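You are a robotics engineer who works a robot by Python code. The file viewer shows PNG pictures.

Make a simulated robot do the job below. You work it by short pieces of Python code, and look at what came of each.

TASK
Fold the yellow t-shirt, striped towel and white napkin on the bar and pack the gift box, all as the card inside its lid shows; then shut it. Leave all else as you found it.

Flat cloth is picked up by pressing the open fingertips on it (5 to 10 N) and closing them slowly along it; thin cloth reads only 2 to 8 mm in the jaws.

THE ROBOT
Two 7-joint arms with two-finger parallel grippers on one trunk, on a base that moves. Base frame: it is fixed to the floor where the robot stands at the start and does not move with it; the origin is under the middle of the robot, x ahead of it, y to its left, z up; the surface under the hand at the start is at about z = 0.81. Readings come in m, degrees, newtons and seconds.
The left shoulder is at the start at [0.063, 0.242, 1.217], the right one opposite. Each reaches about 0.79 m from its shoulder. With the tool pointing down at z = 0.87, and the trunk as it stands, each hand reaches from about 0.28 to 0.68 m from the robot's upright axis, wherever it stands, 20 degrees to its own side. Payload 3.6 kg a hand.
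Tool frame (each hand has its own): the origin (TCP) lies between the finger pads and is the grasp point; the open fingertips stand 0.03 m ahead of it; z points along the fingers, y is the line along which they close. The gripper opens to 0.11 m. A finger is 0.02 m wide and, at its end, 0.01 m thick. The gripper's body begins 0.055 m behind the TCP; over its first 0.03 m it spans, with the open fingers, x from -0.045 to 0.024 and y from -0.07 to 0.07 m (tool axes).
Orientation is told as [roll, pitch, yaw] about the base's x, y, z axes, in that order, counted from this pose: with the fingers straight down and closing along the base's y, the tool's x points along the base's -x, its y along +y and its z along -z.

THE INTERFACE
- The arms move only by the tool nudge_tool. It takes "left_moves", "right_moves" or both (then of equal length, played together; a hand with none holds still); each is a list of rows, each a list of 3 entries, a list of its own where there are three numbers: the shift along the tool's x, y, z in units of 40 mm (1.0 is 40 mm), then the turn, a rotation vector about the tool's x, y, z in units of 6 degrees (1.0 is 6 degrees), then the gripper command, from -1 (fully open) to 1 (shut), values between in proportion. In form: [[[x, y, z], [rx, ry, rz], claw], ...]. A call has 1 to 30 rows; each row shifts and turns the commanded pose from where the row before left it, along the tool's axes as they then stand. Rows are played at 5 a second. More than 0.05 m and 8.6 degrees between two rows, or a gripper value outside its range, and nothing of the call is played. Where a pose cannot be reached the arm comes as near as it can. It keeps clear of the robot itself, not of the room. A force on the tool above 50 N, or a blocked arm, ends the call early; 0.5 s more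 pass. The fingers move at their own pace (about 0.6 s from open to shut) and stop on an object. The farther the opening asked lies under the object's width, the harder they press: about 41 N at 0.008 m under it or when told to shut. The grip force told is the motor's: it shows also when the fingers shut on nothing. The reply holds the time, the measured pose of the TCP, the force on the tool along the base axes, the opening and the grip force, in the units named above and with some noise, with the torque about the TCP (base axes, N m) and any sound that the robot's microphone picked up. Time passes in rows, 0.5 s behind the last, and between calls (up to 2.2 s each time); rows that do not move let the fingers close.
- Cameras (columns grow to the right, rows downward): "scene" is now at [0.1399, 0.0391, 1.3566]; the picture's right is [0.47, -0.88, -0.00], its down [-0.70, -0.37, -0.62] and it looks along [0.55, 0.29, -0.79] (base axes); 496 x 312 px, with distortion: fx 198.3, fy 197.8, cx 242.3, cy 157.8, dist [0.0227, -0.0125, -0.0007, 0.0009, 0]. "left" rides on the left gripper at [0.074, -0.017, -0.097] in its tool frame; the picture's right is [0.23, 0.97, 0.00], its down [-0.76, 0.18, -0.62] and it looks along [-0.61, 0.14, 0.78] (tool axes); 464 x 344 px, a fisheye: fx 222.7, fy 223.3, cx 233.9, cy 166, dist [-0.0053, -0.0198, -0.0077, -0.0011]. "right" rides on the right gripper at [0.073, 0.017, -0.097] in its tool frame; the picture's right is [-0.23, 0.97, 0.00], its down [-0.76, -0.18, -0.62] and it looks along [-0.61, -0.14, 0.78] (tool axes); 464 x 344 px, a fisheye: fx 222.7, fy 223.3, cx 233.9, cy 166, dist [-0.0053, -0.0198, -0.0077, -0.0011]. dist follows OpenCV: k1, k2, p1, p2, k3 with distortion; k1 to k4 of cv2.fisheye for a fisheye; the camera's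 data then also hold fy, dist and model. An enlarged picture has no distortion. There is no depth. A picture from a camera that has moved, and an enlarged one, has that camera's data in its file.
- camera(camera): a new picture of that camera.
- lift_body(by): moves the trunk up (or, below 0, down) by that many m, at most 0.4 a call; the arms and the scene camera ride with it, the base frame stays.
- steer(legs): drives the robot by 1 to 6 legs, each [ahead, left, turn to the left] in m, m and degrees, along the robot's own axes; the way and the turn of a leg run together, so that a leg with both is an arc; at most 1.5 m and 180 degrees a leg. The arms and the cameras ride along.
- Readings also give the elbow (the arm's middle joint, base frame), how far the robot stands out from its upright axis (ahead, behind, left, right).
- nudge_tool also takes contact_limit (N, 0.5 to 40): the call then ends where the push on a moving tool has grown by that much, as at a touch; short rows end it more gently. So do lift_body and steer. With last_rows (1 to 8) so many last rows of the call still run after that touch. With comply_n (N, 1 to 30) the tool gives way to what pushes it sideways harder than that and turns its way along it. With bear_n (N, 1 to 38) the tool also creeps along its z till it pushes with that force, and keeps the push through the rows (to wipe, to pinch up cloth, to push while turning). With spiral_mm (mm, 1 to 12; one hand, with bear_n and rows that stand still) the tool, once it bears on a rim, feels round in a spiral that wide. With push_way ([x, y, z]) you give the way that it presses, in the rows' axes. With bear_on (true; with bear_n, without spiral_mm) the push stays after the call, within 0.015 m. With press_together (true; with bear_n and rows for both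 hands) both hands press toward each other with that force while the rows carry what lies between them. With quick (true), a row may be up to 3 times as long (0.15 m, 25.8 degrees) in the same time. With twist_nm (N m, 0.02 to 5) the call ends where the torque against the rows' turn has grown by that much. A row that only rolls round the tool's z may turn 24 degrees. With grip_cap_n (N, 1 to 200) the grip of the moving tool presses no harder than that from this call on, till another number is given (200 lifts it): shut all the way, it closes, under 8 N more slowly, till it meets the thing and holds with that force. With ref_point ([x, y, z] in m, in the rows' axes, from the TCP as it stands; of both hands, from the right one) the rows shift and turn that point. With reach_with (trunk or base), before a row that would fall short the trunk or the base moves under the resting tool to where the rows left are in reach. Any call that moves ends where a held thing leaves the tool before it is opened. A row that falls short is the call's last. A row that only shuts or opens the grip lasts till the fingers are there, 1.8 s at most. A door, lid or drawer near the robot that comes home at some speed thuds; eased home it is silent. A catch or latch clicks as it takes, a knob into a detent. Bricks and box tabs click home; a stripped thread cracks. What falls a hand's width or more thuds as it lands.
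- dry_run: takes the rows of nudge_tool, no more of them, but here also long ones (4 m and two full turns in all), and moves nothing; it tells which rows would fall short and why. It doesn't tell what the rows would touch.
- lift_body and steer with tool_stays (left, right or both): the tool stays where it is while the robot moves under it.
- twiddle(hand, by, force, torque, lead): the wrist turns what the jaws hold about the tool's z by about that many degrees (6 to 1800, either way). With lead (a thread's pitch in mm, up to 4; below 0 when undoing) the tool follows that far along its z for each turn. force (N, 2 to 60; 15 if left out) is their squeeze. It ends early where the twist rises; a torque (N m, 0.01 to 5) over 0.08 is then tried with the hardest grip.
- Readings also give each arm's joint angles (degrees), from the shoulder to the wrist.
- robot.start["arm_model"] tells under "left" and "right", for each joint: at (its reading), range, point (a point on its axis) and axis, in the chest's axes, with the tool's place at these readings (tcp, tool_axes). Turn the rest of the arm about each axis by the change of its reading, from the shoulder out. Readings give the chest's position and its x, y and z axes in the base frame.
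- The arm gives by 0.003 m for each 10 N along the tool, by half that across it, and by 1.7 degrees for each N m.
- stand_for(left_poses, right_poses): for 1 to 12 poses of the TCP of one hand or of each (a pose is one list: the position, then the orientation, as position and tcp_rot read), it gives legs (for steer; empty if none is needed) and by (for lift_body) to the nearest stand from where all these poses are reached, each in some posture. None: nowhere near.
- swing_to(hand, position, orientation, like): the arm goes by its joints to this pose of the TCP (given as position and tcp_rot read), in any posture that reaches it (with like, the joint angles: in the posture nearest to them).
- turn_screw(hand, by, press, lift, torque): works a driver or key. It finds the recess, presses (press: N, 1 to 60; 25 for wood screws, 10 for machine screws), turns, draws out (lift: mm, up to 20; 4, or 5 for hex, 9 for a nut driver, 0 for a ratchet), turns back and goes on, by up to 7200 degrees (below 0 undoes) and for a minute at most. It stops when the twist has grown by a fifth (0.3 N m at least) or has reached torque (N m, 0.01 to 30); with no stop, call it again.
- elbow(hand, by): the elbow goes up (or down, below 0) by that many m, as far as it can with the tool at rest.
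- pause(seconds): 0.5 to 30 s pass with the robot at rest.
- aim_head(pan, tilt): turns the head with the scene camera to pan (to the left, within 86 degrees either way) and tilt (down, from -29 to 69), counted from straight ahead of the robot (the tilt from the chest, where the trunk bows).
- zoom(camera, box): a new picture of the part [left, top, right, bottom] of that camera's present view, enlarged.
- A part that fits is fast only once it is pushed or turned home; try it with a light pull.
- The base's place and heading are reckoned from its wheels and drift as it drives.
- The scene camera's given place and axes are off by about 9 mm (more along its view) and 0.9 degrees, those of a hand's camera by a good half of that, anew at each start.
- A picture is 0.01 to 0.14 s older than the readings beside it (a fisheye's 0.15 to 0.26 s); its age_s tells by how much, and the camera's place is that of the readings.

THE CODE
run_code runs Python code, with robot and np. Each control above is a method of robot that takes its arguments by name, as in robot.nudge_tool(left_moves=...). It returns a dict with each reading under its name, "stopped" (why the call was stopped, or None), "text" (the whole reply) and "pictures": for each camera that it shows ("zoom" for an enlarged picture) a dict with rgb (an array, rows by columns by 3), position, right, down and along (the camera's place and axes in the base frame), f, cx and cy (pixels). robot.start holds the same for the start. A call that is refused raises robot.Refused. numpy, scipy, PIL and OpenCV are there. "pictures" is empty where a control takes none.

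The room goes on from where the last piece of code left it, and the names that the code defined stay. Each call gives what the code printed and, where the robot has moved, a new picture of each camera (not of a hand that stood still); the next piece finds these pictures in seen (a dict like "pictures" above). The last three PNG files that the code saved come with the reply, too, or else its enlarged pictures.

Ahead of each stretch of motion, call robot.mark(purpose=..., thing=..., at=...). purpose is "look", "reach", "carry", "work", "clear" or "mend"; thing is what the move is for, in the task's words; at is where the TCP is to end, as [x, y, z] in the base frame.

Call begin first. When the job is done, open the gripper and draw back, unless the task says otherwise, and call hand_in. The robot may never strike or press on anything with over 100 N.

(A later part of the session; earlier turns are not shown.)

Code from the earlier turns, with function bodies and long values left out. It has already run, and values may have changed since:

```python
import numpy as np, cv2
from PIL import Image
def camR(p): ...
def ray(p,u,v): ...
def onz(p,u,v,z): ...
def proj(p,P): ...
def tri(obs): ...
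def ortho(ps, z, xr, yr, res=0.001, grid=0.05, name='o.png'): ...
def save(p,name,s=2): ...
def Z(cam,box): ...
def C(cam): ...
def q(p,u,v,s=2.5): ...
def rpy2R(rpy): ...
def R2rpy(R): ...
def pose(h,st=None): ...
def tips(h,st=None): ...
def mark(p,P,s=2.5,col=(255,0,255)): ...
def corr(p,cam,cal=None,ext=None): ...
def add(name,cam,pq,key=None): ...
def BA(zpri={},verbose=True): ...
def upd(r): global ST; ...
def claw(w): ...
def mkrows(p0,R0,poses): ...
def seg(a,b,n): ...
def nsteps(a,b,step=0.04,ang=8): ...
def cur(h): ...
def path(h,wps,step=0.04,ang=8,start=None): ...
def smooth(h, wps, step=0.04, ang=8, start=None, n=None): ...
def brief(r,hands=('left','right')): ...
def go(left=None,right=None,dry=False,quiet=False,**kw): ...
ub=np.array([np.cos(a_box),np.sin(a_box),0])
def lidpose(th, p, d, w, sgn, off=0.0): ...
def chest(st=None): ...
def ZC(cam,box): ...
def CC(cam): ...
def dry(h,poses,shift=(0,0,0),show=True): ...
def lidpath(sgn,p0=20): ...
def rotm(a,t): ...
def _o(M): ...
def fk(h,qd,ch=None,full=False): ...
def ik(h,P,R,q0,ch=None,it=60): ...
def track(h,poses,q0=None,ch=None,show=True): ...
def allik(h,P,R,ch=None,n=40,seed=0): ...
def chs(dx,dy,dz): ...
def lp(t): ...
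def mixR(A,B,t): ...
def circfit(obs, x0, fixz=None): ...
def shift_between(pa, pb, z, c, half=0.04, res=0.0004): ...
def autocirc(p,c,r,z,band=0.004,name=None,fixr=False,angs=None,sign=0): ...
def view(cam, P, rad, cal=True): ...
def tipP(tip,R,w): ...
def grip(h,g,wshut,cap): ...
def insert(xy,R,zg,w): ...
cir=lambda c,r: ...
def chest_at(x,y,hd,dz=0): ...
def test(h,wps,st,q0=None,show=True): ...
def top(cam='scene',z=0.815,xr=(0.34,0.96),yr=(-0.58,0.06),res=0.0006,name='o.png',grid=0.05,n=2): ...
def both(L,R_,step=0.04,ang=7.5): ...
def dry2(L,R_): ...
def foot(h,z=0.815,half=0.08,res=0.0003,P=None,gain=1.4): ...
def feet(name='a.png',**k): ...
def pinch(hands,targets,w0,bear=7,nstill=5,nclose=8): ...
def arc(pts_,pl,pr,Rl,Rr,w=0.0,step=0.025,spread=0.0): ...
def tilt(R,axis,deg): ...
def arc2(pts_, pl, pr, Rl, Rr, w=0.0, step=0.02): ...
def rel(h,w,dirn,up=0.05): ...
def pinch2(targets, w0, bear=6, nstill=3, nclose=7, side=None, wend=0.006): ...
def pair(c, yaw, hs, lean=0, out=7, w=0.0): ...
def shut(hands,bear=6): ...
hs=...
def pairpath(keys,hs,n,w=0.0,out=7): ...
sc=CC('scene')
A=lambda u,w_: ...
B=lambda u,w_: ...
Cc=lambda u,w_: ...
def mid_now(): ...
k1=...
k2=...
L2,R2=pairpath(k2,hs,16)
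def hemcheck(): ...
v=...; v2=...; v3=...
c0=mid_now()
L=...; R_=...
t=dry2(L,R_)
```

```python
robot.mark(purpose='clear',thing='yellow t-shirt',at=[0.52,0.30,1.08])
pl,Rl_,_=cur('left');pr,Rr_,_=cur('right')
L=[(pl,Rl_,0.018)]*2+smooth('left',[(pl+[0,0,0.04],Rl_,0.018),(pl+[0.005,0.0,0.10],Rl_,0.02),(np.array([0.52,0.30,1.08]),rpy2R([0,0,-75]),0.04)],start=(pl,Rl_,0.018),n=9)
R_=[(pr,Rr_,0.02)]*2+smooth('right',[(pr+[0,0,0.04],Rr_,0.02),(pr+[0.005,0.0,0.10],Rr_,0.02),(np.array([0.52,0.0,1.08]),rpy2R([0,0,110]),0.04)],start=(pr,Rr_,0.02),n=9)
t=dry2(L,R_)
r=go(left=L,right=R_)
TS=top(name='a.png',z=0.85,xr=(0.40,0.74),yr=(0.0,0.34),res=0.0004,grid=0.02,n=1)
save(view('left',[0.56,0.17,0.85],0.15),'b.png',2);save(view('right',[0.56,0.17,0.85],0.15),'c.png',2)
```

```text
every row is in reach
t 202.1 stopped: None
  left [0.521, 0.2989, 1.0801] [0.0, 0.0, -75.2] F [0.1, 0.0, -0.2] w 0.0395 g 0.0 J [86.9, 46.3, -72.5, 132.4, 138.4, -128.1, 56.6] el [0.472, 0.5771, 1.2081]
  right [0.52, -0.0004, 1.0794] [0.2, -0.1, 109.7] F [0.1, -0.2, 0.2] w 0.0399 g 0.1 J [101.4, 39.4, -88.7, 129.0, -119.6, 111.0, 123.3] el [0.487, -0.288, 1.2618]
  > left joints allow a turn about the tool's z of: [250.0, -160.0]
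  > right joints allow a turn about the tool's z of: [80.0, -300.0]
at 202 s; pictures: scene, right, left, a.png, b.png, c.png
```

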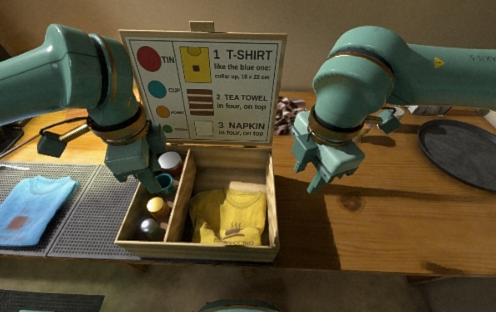

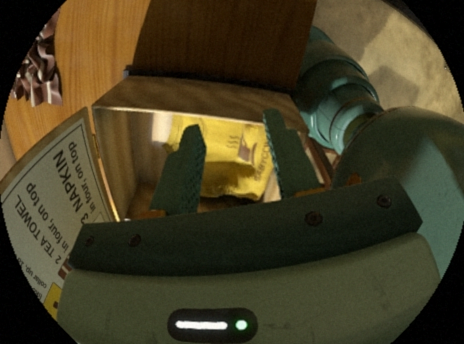

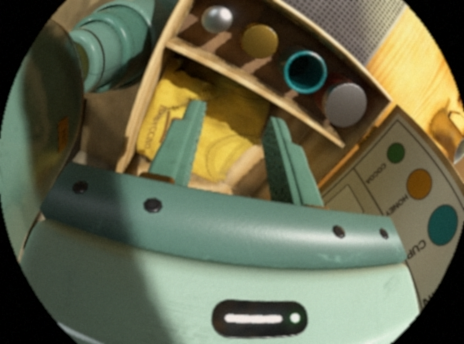

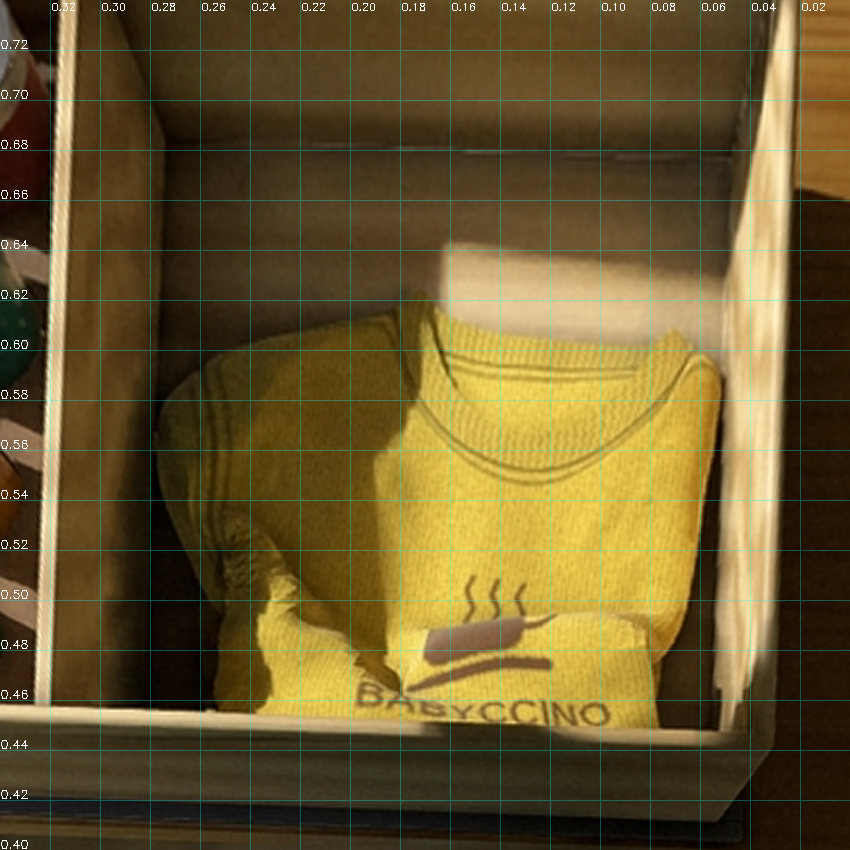

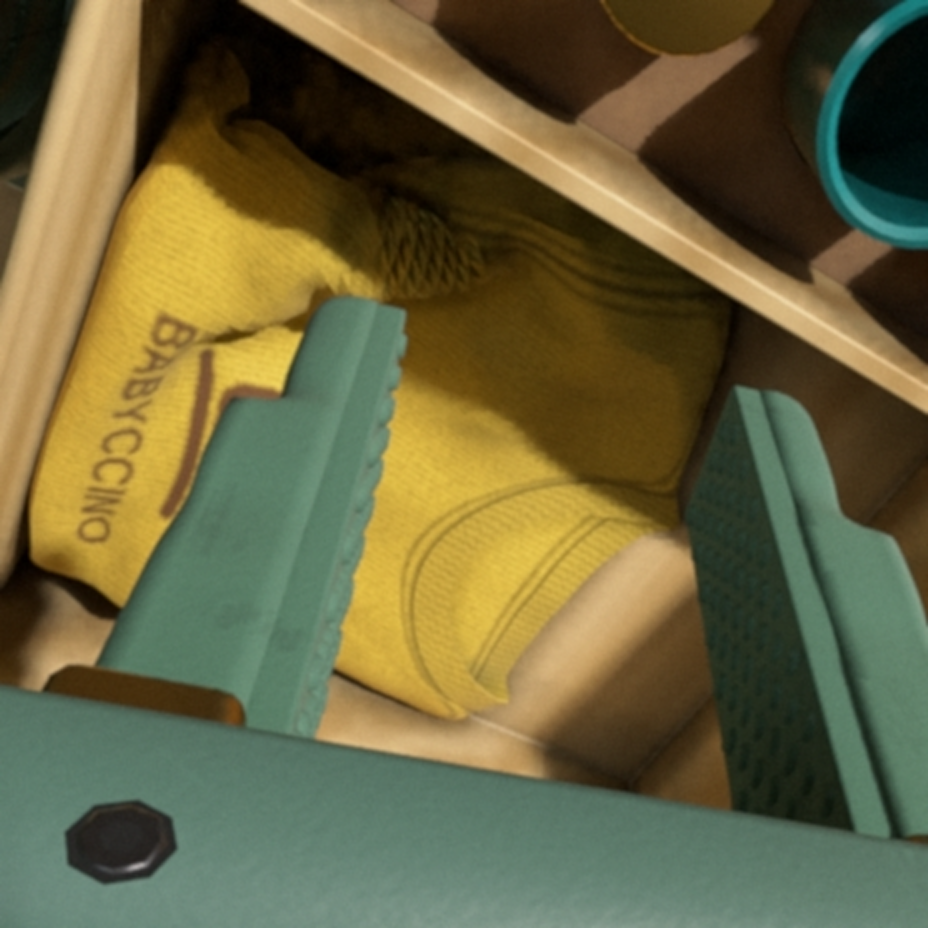

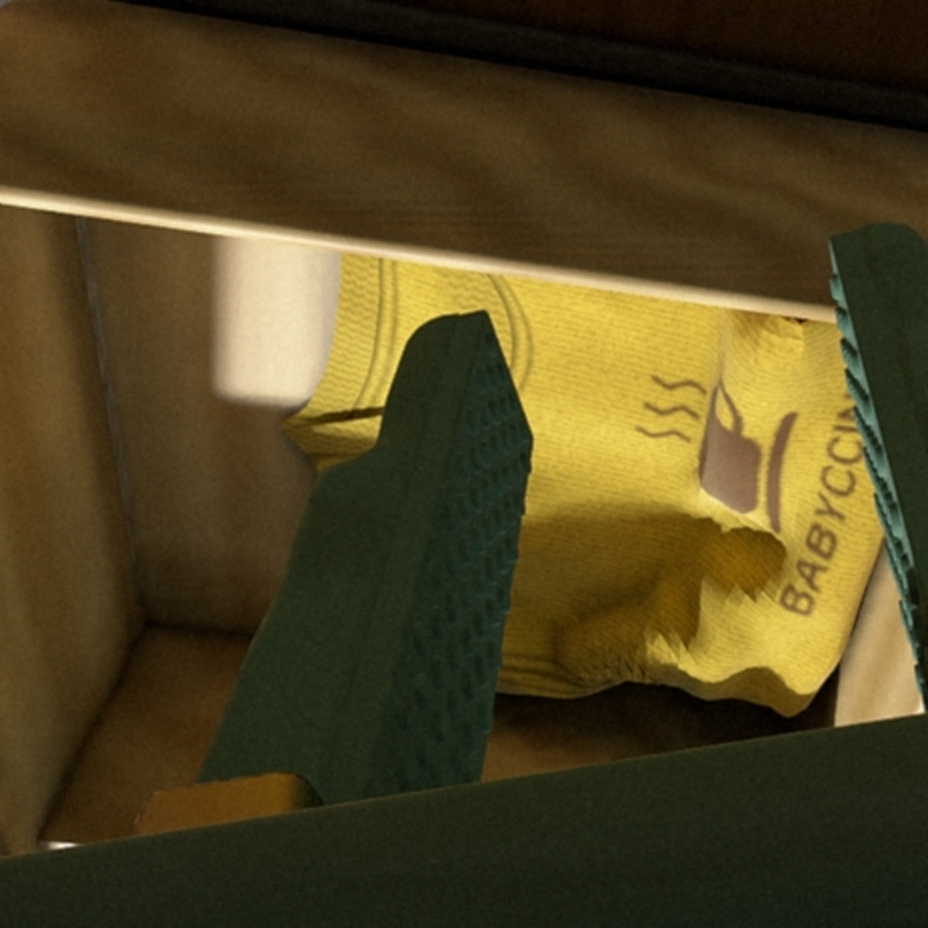

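```python
v=ZC('scene',[175,175,285,255]); v2=view('left',[0.56,0.17,0.85],0.15); v3=view('right',[0.56,0.17,0.85],0.15)
def bright(p,s,g=0.6): return (255*(cv2.resize(p['rgb'],None,fx=s,fy=s,interpolation=cv2.INTER_CUBIC)/255.)**g).clip(0,255).astype(np.uint8)
Image.fromarray(bright(v,2.5)).save('a.png');Image.fromarray(bright(v2,2)).save('b.png');Image.fromarray(bright(v3,2)).save('c.png')
```

```text
at 202 s; pictures: a.png, b.png, c.png
```

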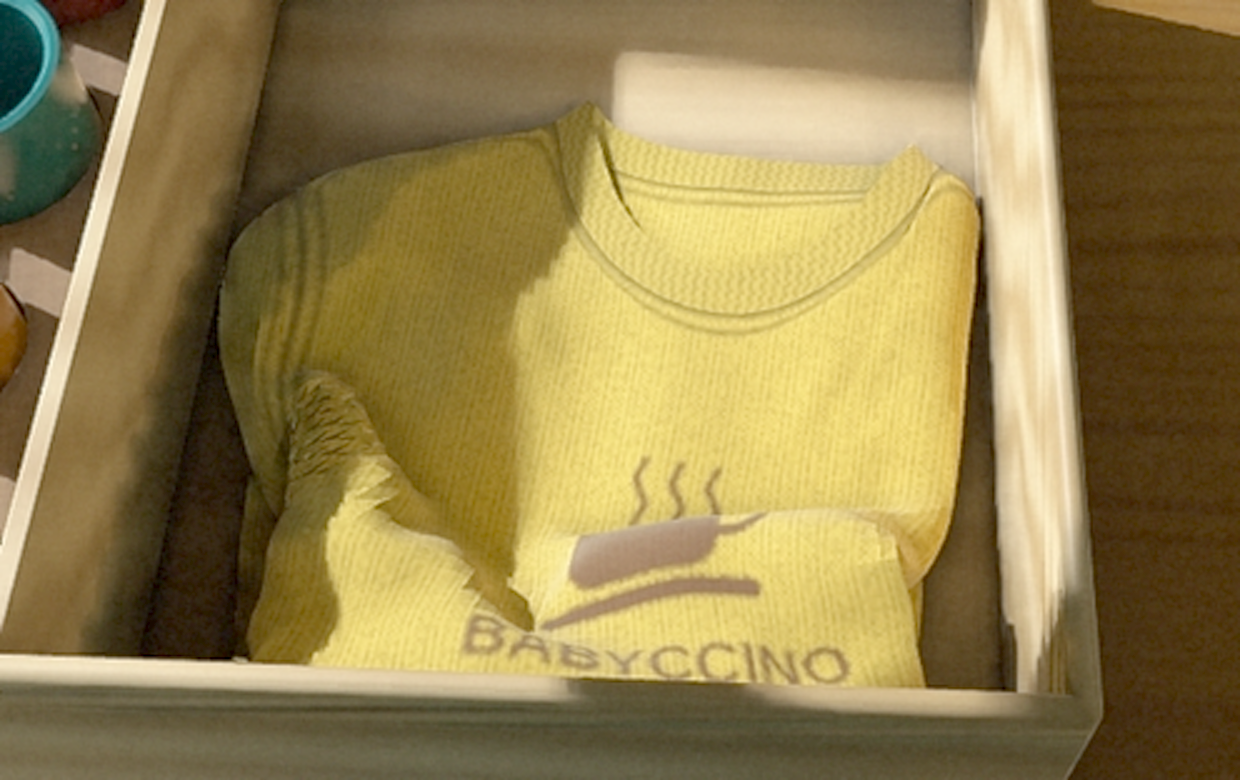

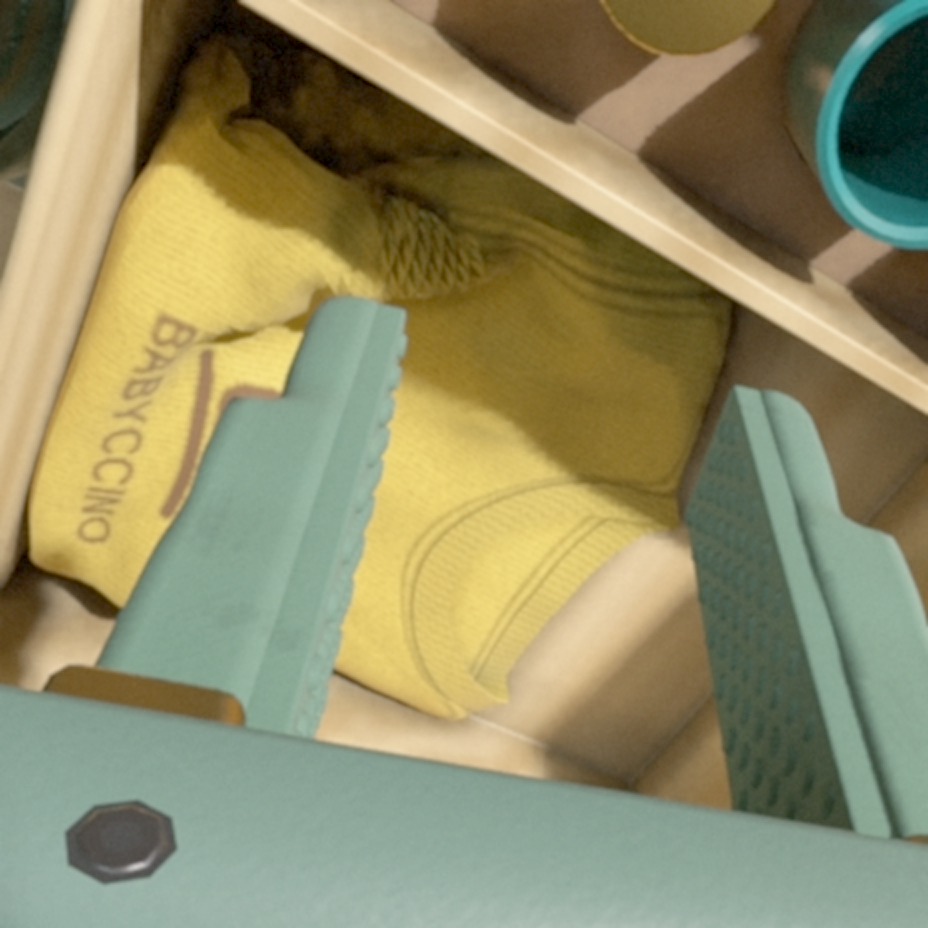

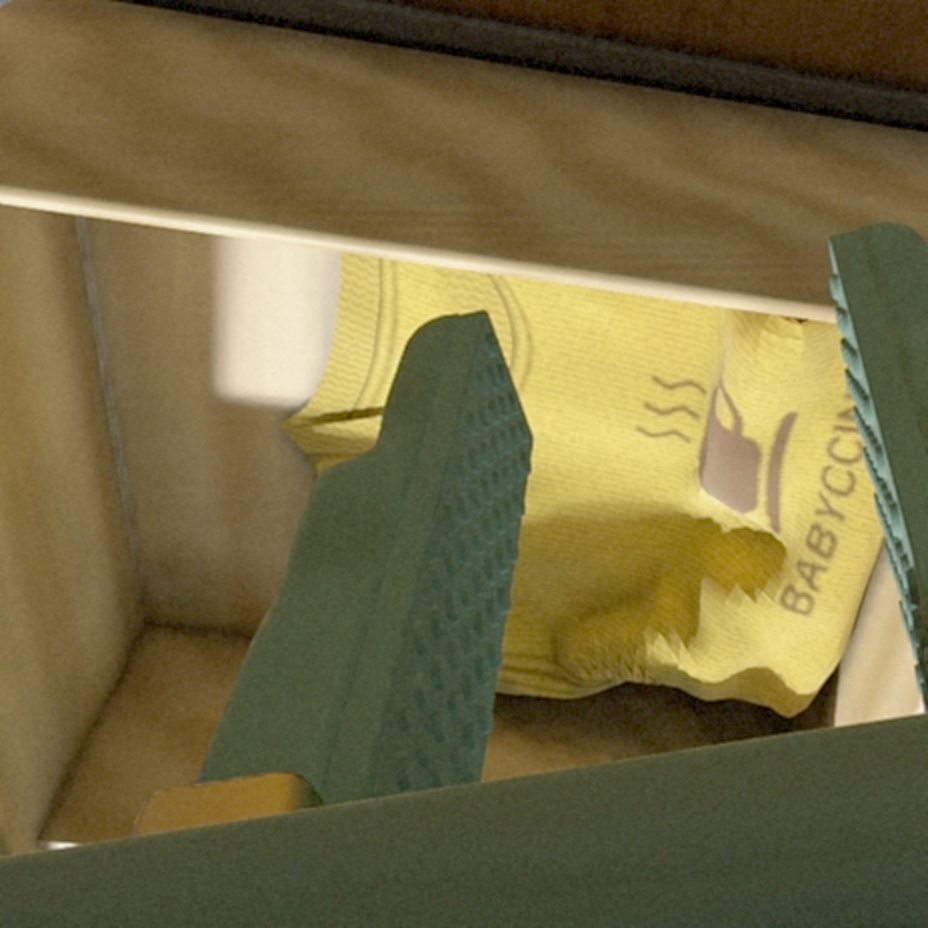

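```python
A=lambda u,w_:q(v,u,w_,2.5); B=lambda u,w_:q(v2,u,w_,2); Cc=lambda u,w_:q(v3,u,w_,2)
for k,o in dict(neckL=[A(589,100),Cc(282,425)],neckR=[A(913,145),B(509,700)],Bletter=[A(466,620),B(160,315),Cc(782,612)],O=[A(848,665),B(92,543)],saucerL=[A(541,628),B(207,350),Cc(775,530)],steam=[A(648,457),Cc(640,432)],
  shR=[A(975,205),B(458,718)],frontL=[B(212,40),Cc(790,716)]).items(): print(k,*tri(o))
```

```text
neckL [0.6384 0.1732 0.8252] [0.0009, 0.0009]
neckR [0.6233 0.067  0.8229] [0.0005, 0.0005]
Bletter [0.455  0.1947 0.8783] [0.0028, 0.0052, 0.0026]
O [0.4503 0.0972 0.8639] [0.0004, 0.0004]
saucerL [0.4622 0.1775 0.8538] [0.0009, 0.0009, 0.0011]
steam [0.5122 0.15   0.8427] [0.0005, 0.0005]
shR [0.6061 0.0472 0.821 ] [0.0026, 0.0026]
frontL [0.4397 0.2647 0.8601] [0.0006, 0.0006]
at 202 s; pictures: none, as the robot has not moved
```

```python
# camera housing of the left hand, from the picture taken while the shirt hung over the bay
pL=np.array([0.5765,0.2033,1.1997]);RLo=rpy2R([-0.1,-6.8,-93.3])
for u,w_ in[(178,55),(205,18),(250,45),(235,100),(258,62)]:
    _,uu,vv=q(sc,u,w_); d=ray(sc,uu,vv); o=sc['position']
    for yy in(-0.033,-0.017,0.0):
        n=RLo[:,1]; t_=(pL+n*yy-o)@n/(d@n); print((RLo.T@(o+d*t_-pL)).round(3),end=' ')
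    print()
RLb=rpy2R([0,0,-92.3]); 
for tl_,tr_ in[(0,8),(4,8),(0,10),(4,10)]:
    Rl_=tilt(RLb,ub,-tl_); Rr_=tilt(rpy2R([0,0,87.7]),ub,-tr_)
    print(tl_,tr_,Rl_[:,2],Rr_[:,2])
    dry2([tipP([0.585,0.235,0.98],Rl_,0.034),tipP([0.585,0.235,0.826],Rl_,0.034)],[tipP([0.585,0.07,0.98],Rr_,0.034),tipP([0.585,0.072,0.826],Rr_,0.034)])
```

```text
[ 0.085 -0.033 -0.119] [ 0.099 -0.017 -0.115] [ 0.113 -0.    -0.111] 
[ 0.064 -0.033 -0.129] [ 0.076 -0.017 -0.126] [ 0.089  0.    -0.123] 
[ 0.052 -0.033 -0.119] [ 0.063 -0.017 -0.115] [ 0.076  0.    -0.111] 
[ 0.073 -0.033 -0.1  ] [ 0.086 -0.017 -0.095] [ 0.099  0.    -0.09 ] 
[ 0.053 -0.033 -0.113] [ 0.064 -0.017 -0.109] [ 0.076  0.    -0.105] 
0 8 [ 0.  0. -1.] [-0.0074 -0.139  -0.9903]
every row is in reach
4 8 [-0.0037 -0.0697 -0.9976] [-0.0074 -0.139  -0.9903]
every row is in reach
0 10 [ 0.  0. -1.] [-0.0092 -0.1734 -0.9848]
every row is in reach
4 10 [-0.0037 -0.0697 -0.9976] [-0.0092 -0.1734 -0.9848]
every row is in reach
at 202 s; pictures: scene
```

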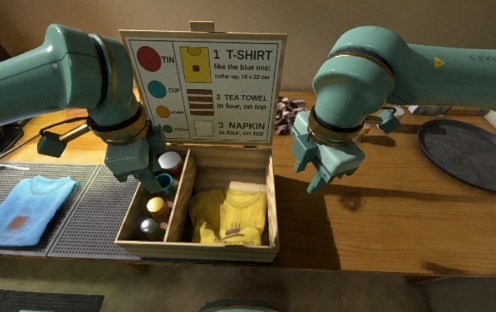

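```python
Rl_=tilt(RLb,ub,-4); Rr_=tilt(rpy2R([0,0,87.7]),ub,-10)
gl=np.array([0.588,0.232,0]);gr=np.array([0.590,0.074,0])
L,R_=both([tipP(gl+[-0.01,0.01,0.97],Rl_,0.034),tipP(gl+[0,0.002,0.90],Rl_,0.034),tipP(gl+[0,0,0.866],Rl_,0.034)],[tipP(gr+[-0.01,0.005,0.97],Rr_,0.034),tipP(gr+[0,0.006,0.90],Rr_,0.034),tipP(gr+[0,0.003,0.866],Rr_,0.034)],step=0.03,ang=6)
t=dry2(L,R_)
robot.mark(purpose='mend',thing='yellow t-shirt: bunched in the box',at=[0.588,0.234,0.856])
r=go(left=L,right=R_)
TS=top(name='a.png',z=0.83,xr=(0.40,0.74),yr=(0.0,0.34),res=0.0004,grid=0.02,n=1)
feet(z=0.83,name='b.png',gain=2)
save(ZC('scene',[150,120,340,260]),'c.png',2.2)
```

```text
every row is in reach
t 204.5 stopped: None
  left [0.5869, 0.2349, 0.8949] [0.0, -3.6, -92.1] F [-0.2, 0.4, 0.2] w 0.0336 g 0.1 J [51.2, 28.6, -63.2, 107.2, 96.9, -121.8, 16.1] el [0.4489, 0.4981, 1.044]
  right [0.5904, 0.082, 0.8952] [0.2, 9.9, 87.9] F [-0.1, -0.4, 0.4] w 0.0339 g 0.0 J [83.0, 13.4, -102.5, 93.9, -137.1, 103.4, 143.0] el [0.5299, -0.1569, 1.161]
  > left joints allow a turn about the tool's z of: [190.0, -160.0]
  > right joints allow a turn about the tool's z of: [40.0, -330.0]
at 205 s; pictures: scene, right, left, a.png, b.png, c.png
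```

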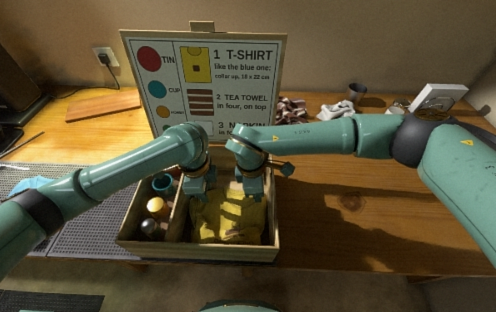

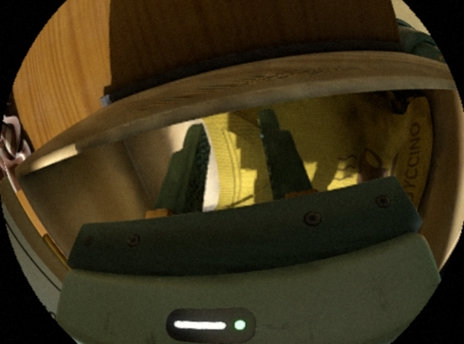

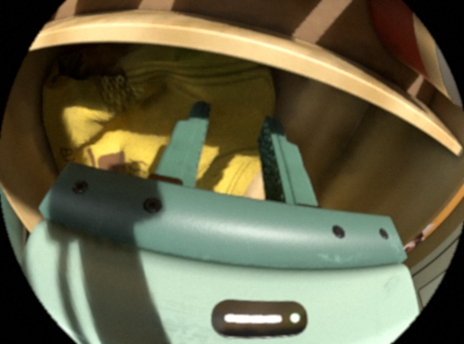

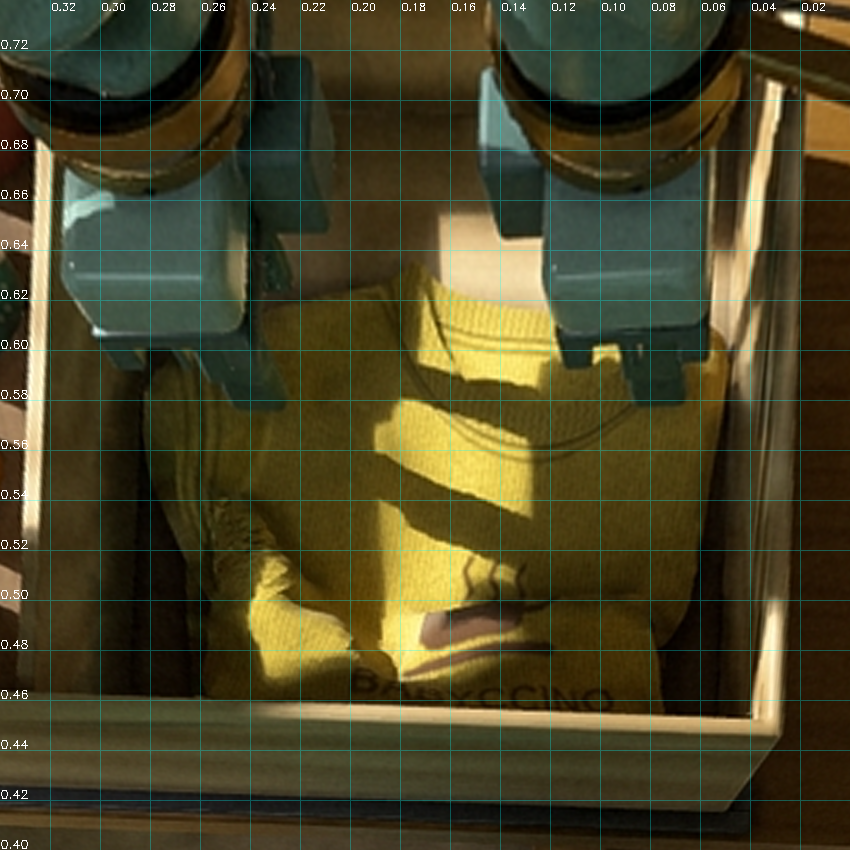

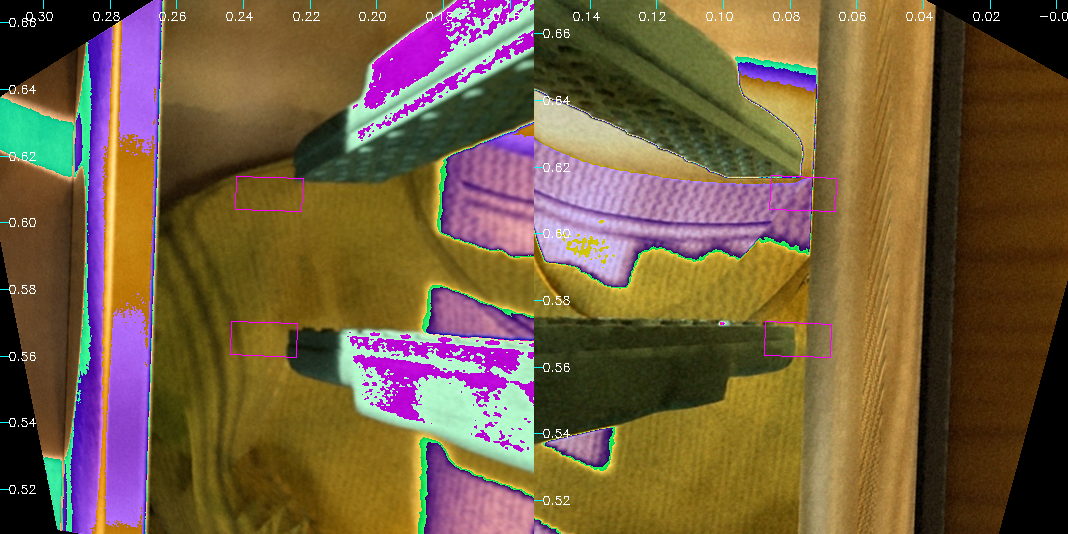

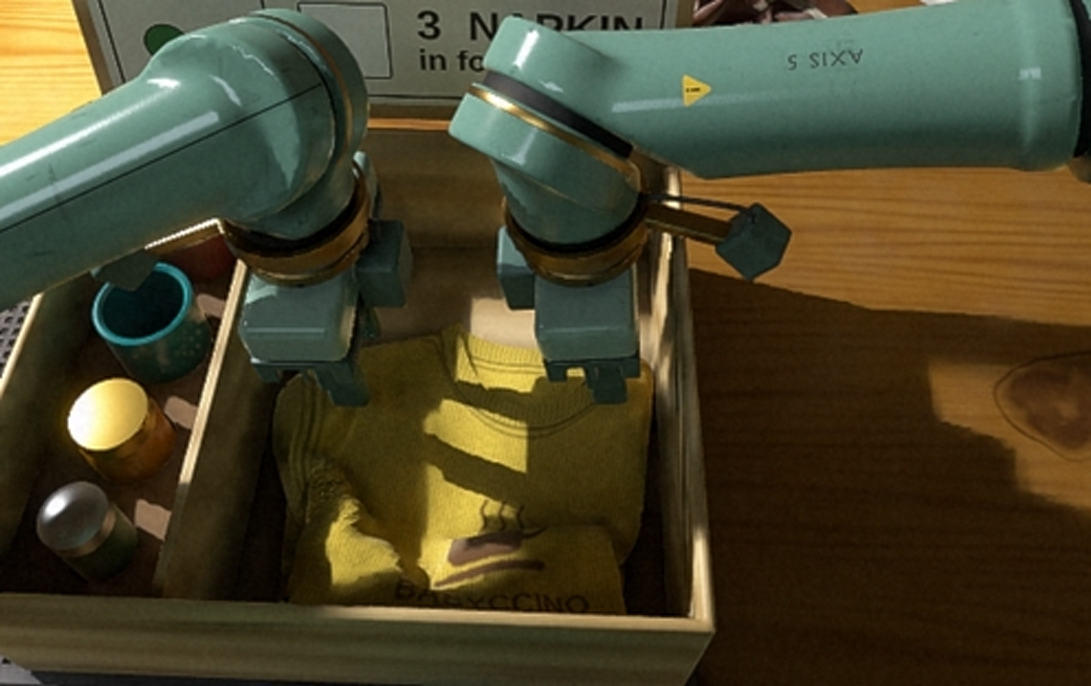

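```python
gr=np.array([0.589,0.071,0])
r=go(left=path('left',[tipP(gl+[0,0,0.845],Rl_,0.034)],step=0.012),right=path('right',[tipP(gr+[0,0.002,0.845],Rr_,0.034)],step=0.012),quiet=True,contact_limit=6)
print(r['stopped'])
r=pinch2(dict(left=tipP(gl+[0,0,0.835],Rl_,0)[:2],right=tipP(gr+[0,0,0.836],Rr_,0)[:2]),0.034,bear=7,nclose=6)
if r['stopped']: r=shut(['left','right'])
save(ZC('scene',[150,120,340,260]),'c.png',2.2)
```

```text
None
t 214.0 stopped: None
  left [0.5883, 0.2331, 0.8597] [-0.1, -4.4, -92.1] F [-0.7, 0.8, 8.3] w 0.0066 g 8.8 J [46.2, 27.0, -61.6, 102.9, 89.4, -116.9, 9.1] el [0.4339, 0.491, 1.0242]
  right [0.5884, 0.0756, 0.8634] [-0.1, 10.3, 87.6] F [-0.8, -0.6, 7.0] w 0.001 g 40.8 J [79.5, 13.3, -104.0, 91.6, -139.4, 100.6, 143.8] el [0.5249, -0.157, 1.1418]
  > left joints allow a turn about the tool's z of: [180.0, -160.0]
  > right joints allow a turn about the tool's z of: [40.0, -330.0]
at 214 s; pictures: scene, right, left, c.png
```

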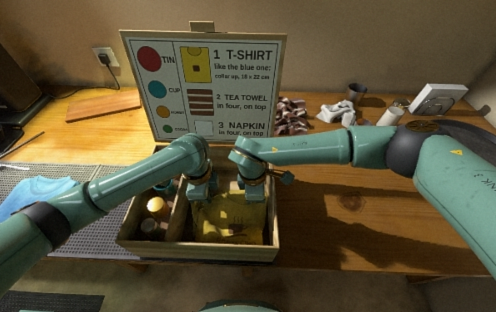

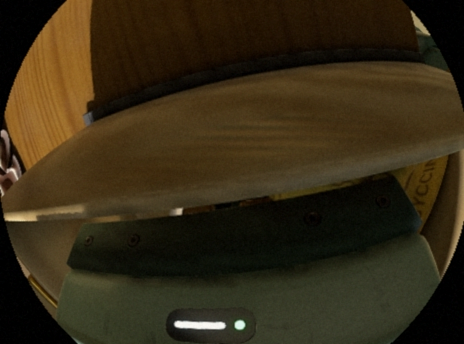

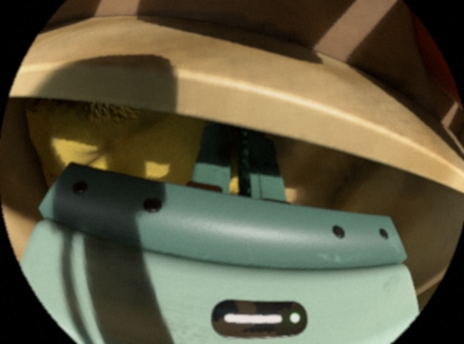

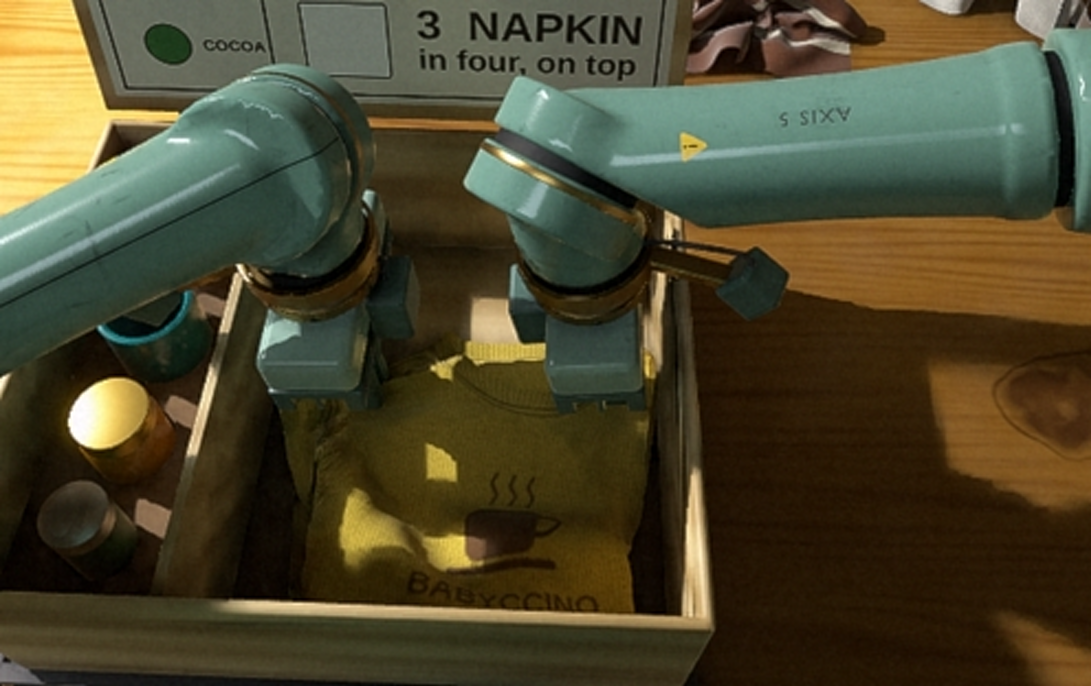

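```python
L,R_=both([tipP(gl+[0,0,0.86],Rl_,0),tipP(gl+[-0.01,0.002,0.925],Rl_,0)],[tipP(gr+[0,0.003,0.86],Rr_,0),tipP(gr+[-0.01,0.004,0.925],tilt(rpy2R([0,0,87.7]),ub,-5),0)],step=0.02)
r=go(left=L,right=R_)
Image.fromarray(bright(ZC('scene',[160,130,310,260]),2.4,0.7)).save('a.png')
Image.fromarray(bright(ZC('left',[100,20,340,200]),2,0.7)).save('b.png');Image.fromarray(bright(ZC('right',[120,20,360,200]),2,0.7)).save('c.png')
```

```text
t 215.7 stopped: None
  left [0.5788, 0.2365, 0.9521] [-0.2, -3.9, -92.1] F [0.0, -0.1, -0.6] w 0.0059 g 5.4 J [59.2, 31.0, -64.5, 113.7, 109.4, -127.4, 26.0] el [0.469, 0.5099, 1.078]
  right [0.5794, 0.0773, 0.953] [-0.1, 4.7, 87.6] F [0.1, -0.1, 0.3] w 0.001 g 41.1 J [87.0, 19.4, -97.1, 104.5, -134.5, 105.6, 144.8] el [0.5289, -0.1891, 1.1859]
  > left joints allow a turn about the tool's z of: [210.0, -150.0]
  > right joints allow a turn about the tool's z of: [50.0, -330.0]
at 216 s; pictures: scene, right, left, a.png, b.png, c.png
```

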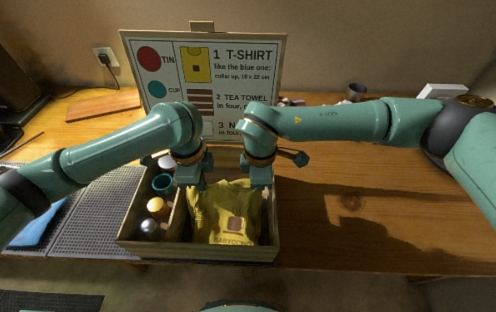

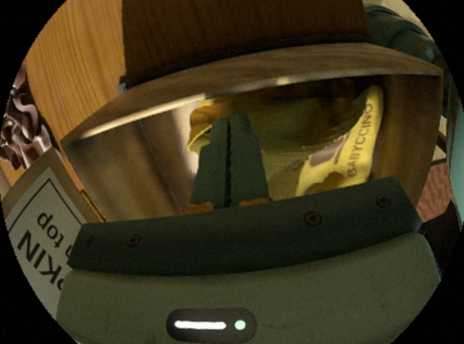

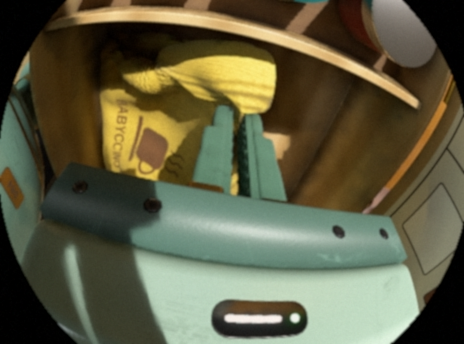

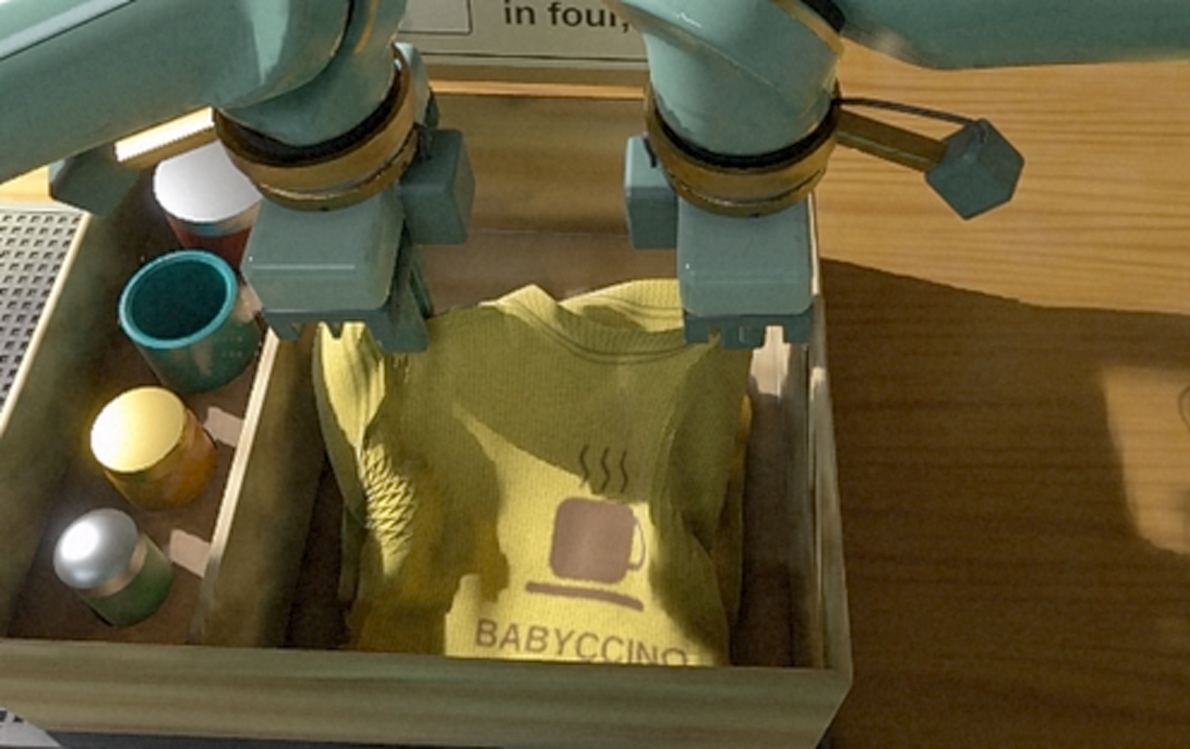

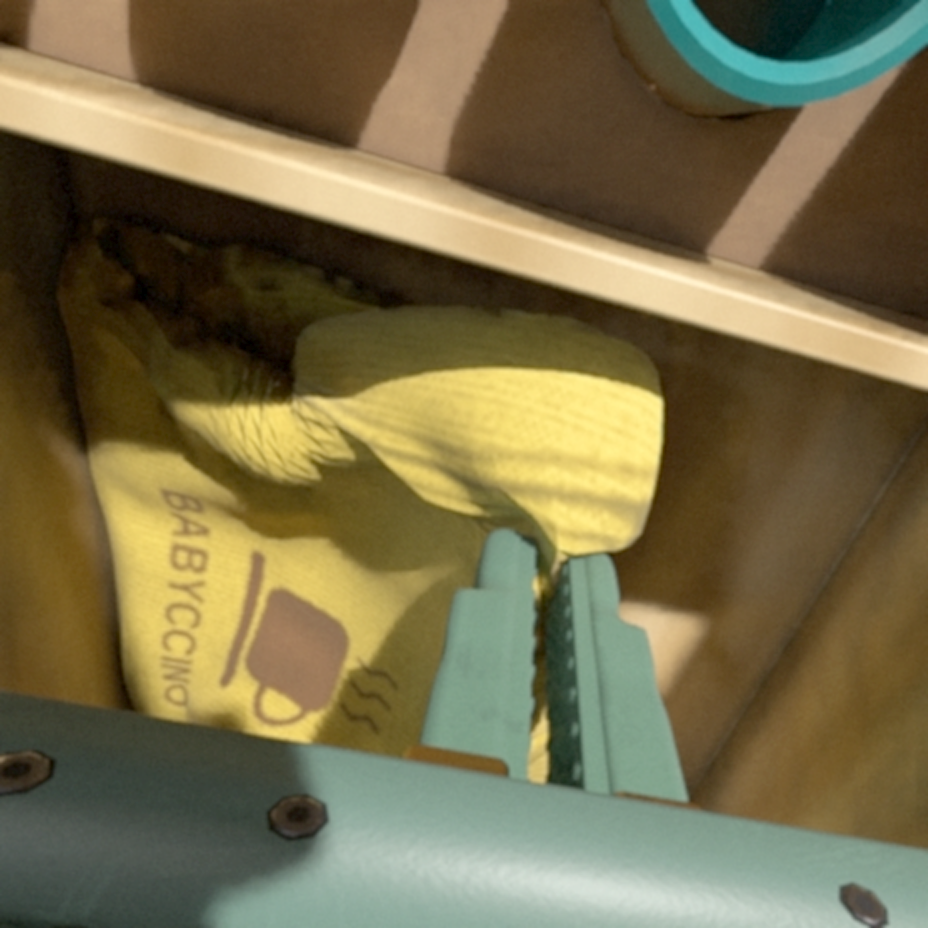

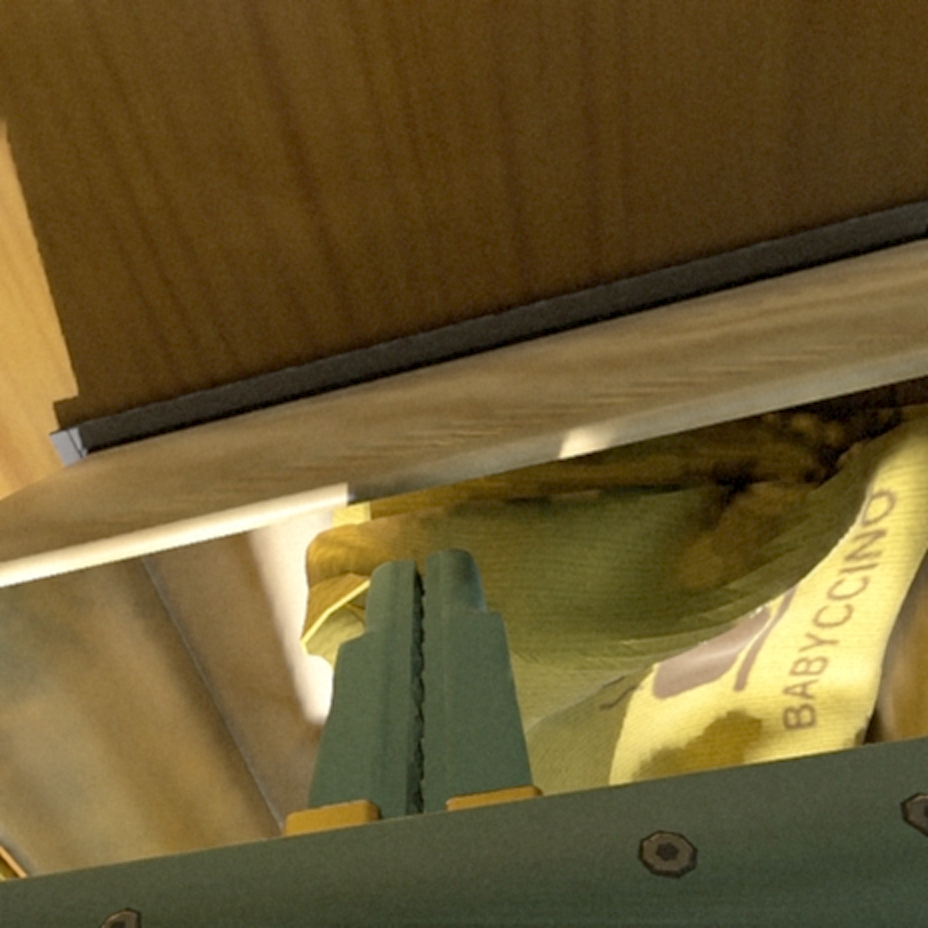

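```python
hs=0.0795
L,R_=both([tipP([0.555,0.241,0.99],tilt(RLb,ub,-6),0),tipP([0.52,0.246,1.05],tilt(RLb,ub,-7),0)],[tipP([0.553,0.082,0.99],tilt(rpy2R([0,0,87.7]),ub,2),0),tipP([0.516,0.087,1.05],tilt(rpy2R([0,0,87.7]),ub,7),0)],step=0.025)
t=dry2(L,R_)
r=go(left=L,right=R_)
Image.fromarray(bright(ZC('scene',[160,130,310,260]),2.4,0.7)).save('a.png')
Image.fromarray(bright(ZC('left',[150,0,380,200]),2,0.7)).save('b.png');Image.fromarray(bright(ZC('right',[100,0,340,200]),2,0.7)).save('c.png')
```

```text
every row is in reach
t 217.8 stopped: None
  left [0.5196, 0.2494, 1.079] [0.2, -6.8, -92.6] F [0.2, 0.0, -0.4] w 0.0059 g 5.1 J [80.6, 38.8, -66.3, 131.0, 134.8, -126.7, 42.6] el [0.4911, 0.5462, 1.178]
  right [0.5166, 0.0838, 1.079] [-0.1, -6.9, 87.5] F [0.4, 0.4, -0.1] w 0.001 g 40.8 J [93.2, 26.4, -80.7, 124.3, -125.1, 111.4, 153.4] el [0.5209, -0.2259, 1.226]
  > left joints allow a turn about the tool's z of: [240.0, -190.0]
  > right joints allow a turn about the tool's z of: [40.0, -330.0]
at 219 s; pictures: scene, right, left, a.png, b.png, c.png
```

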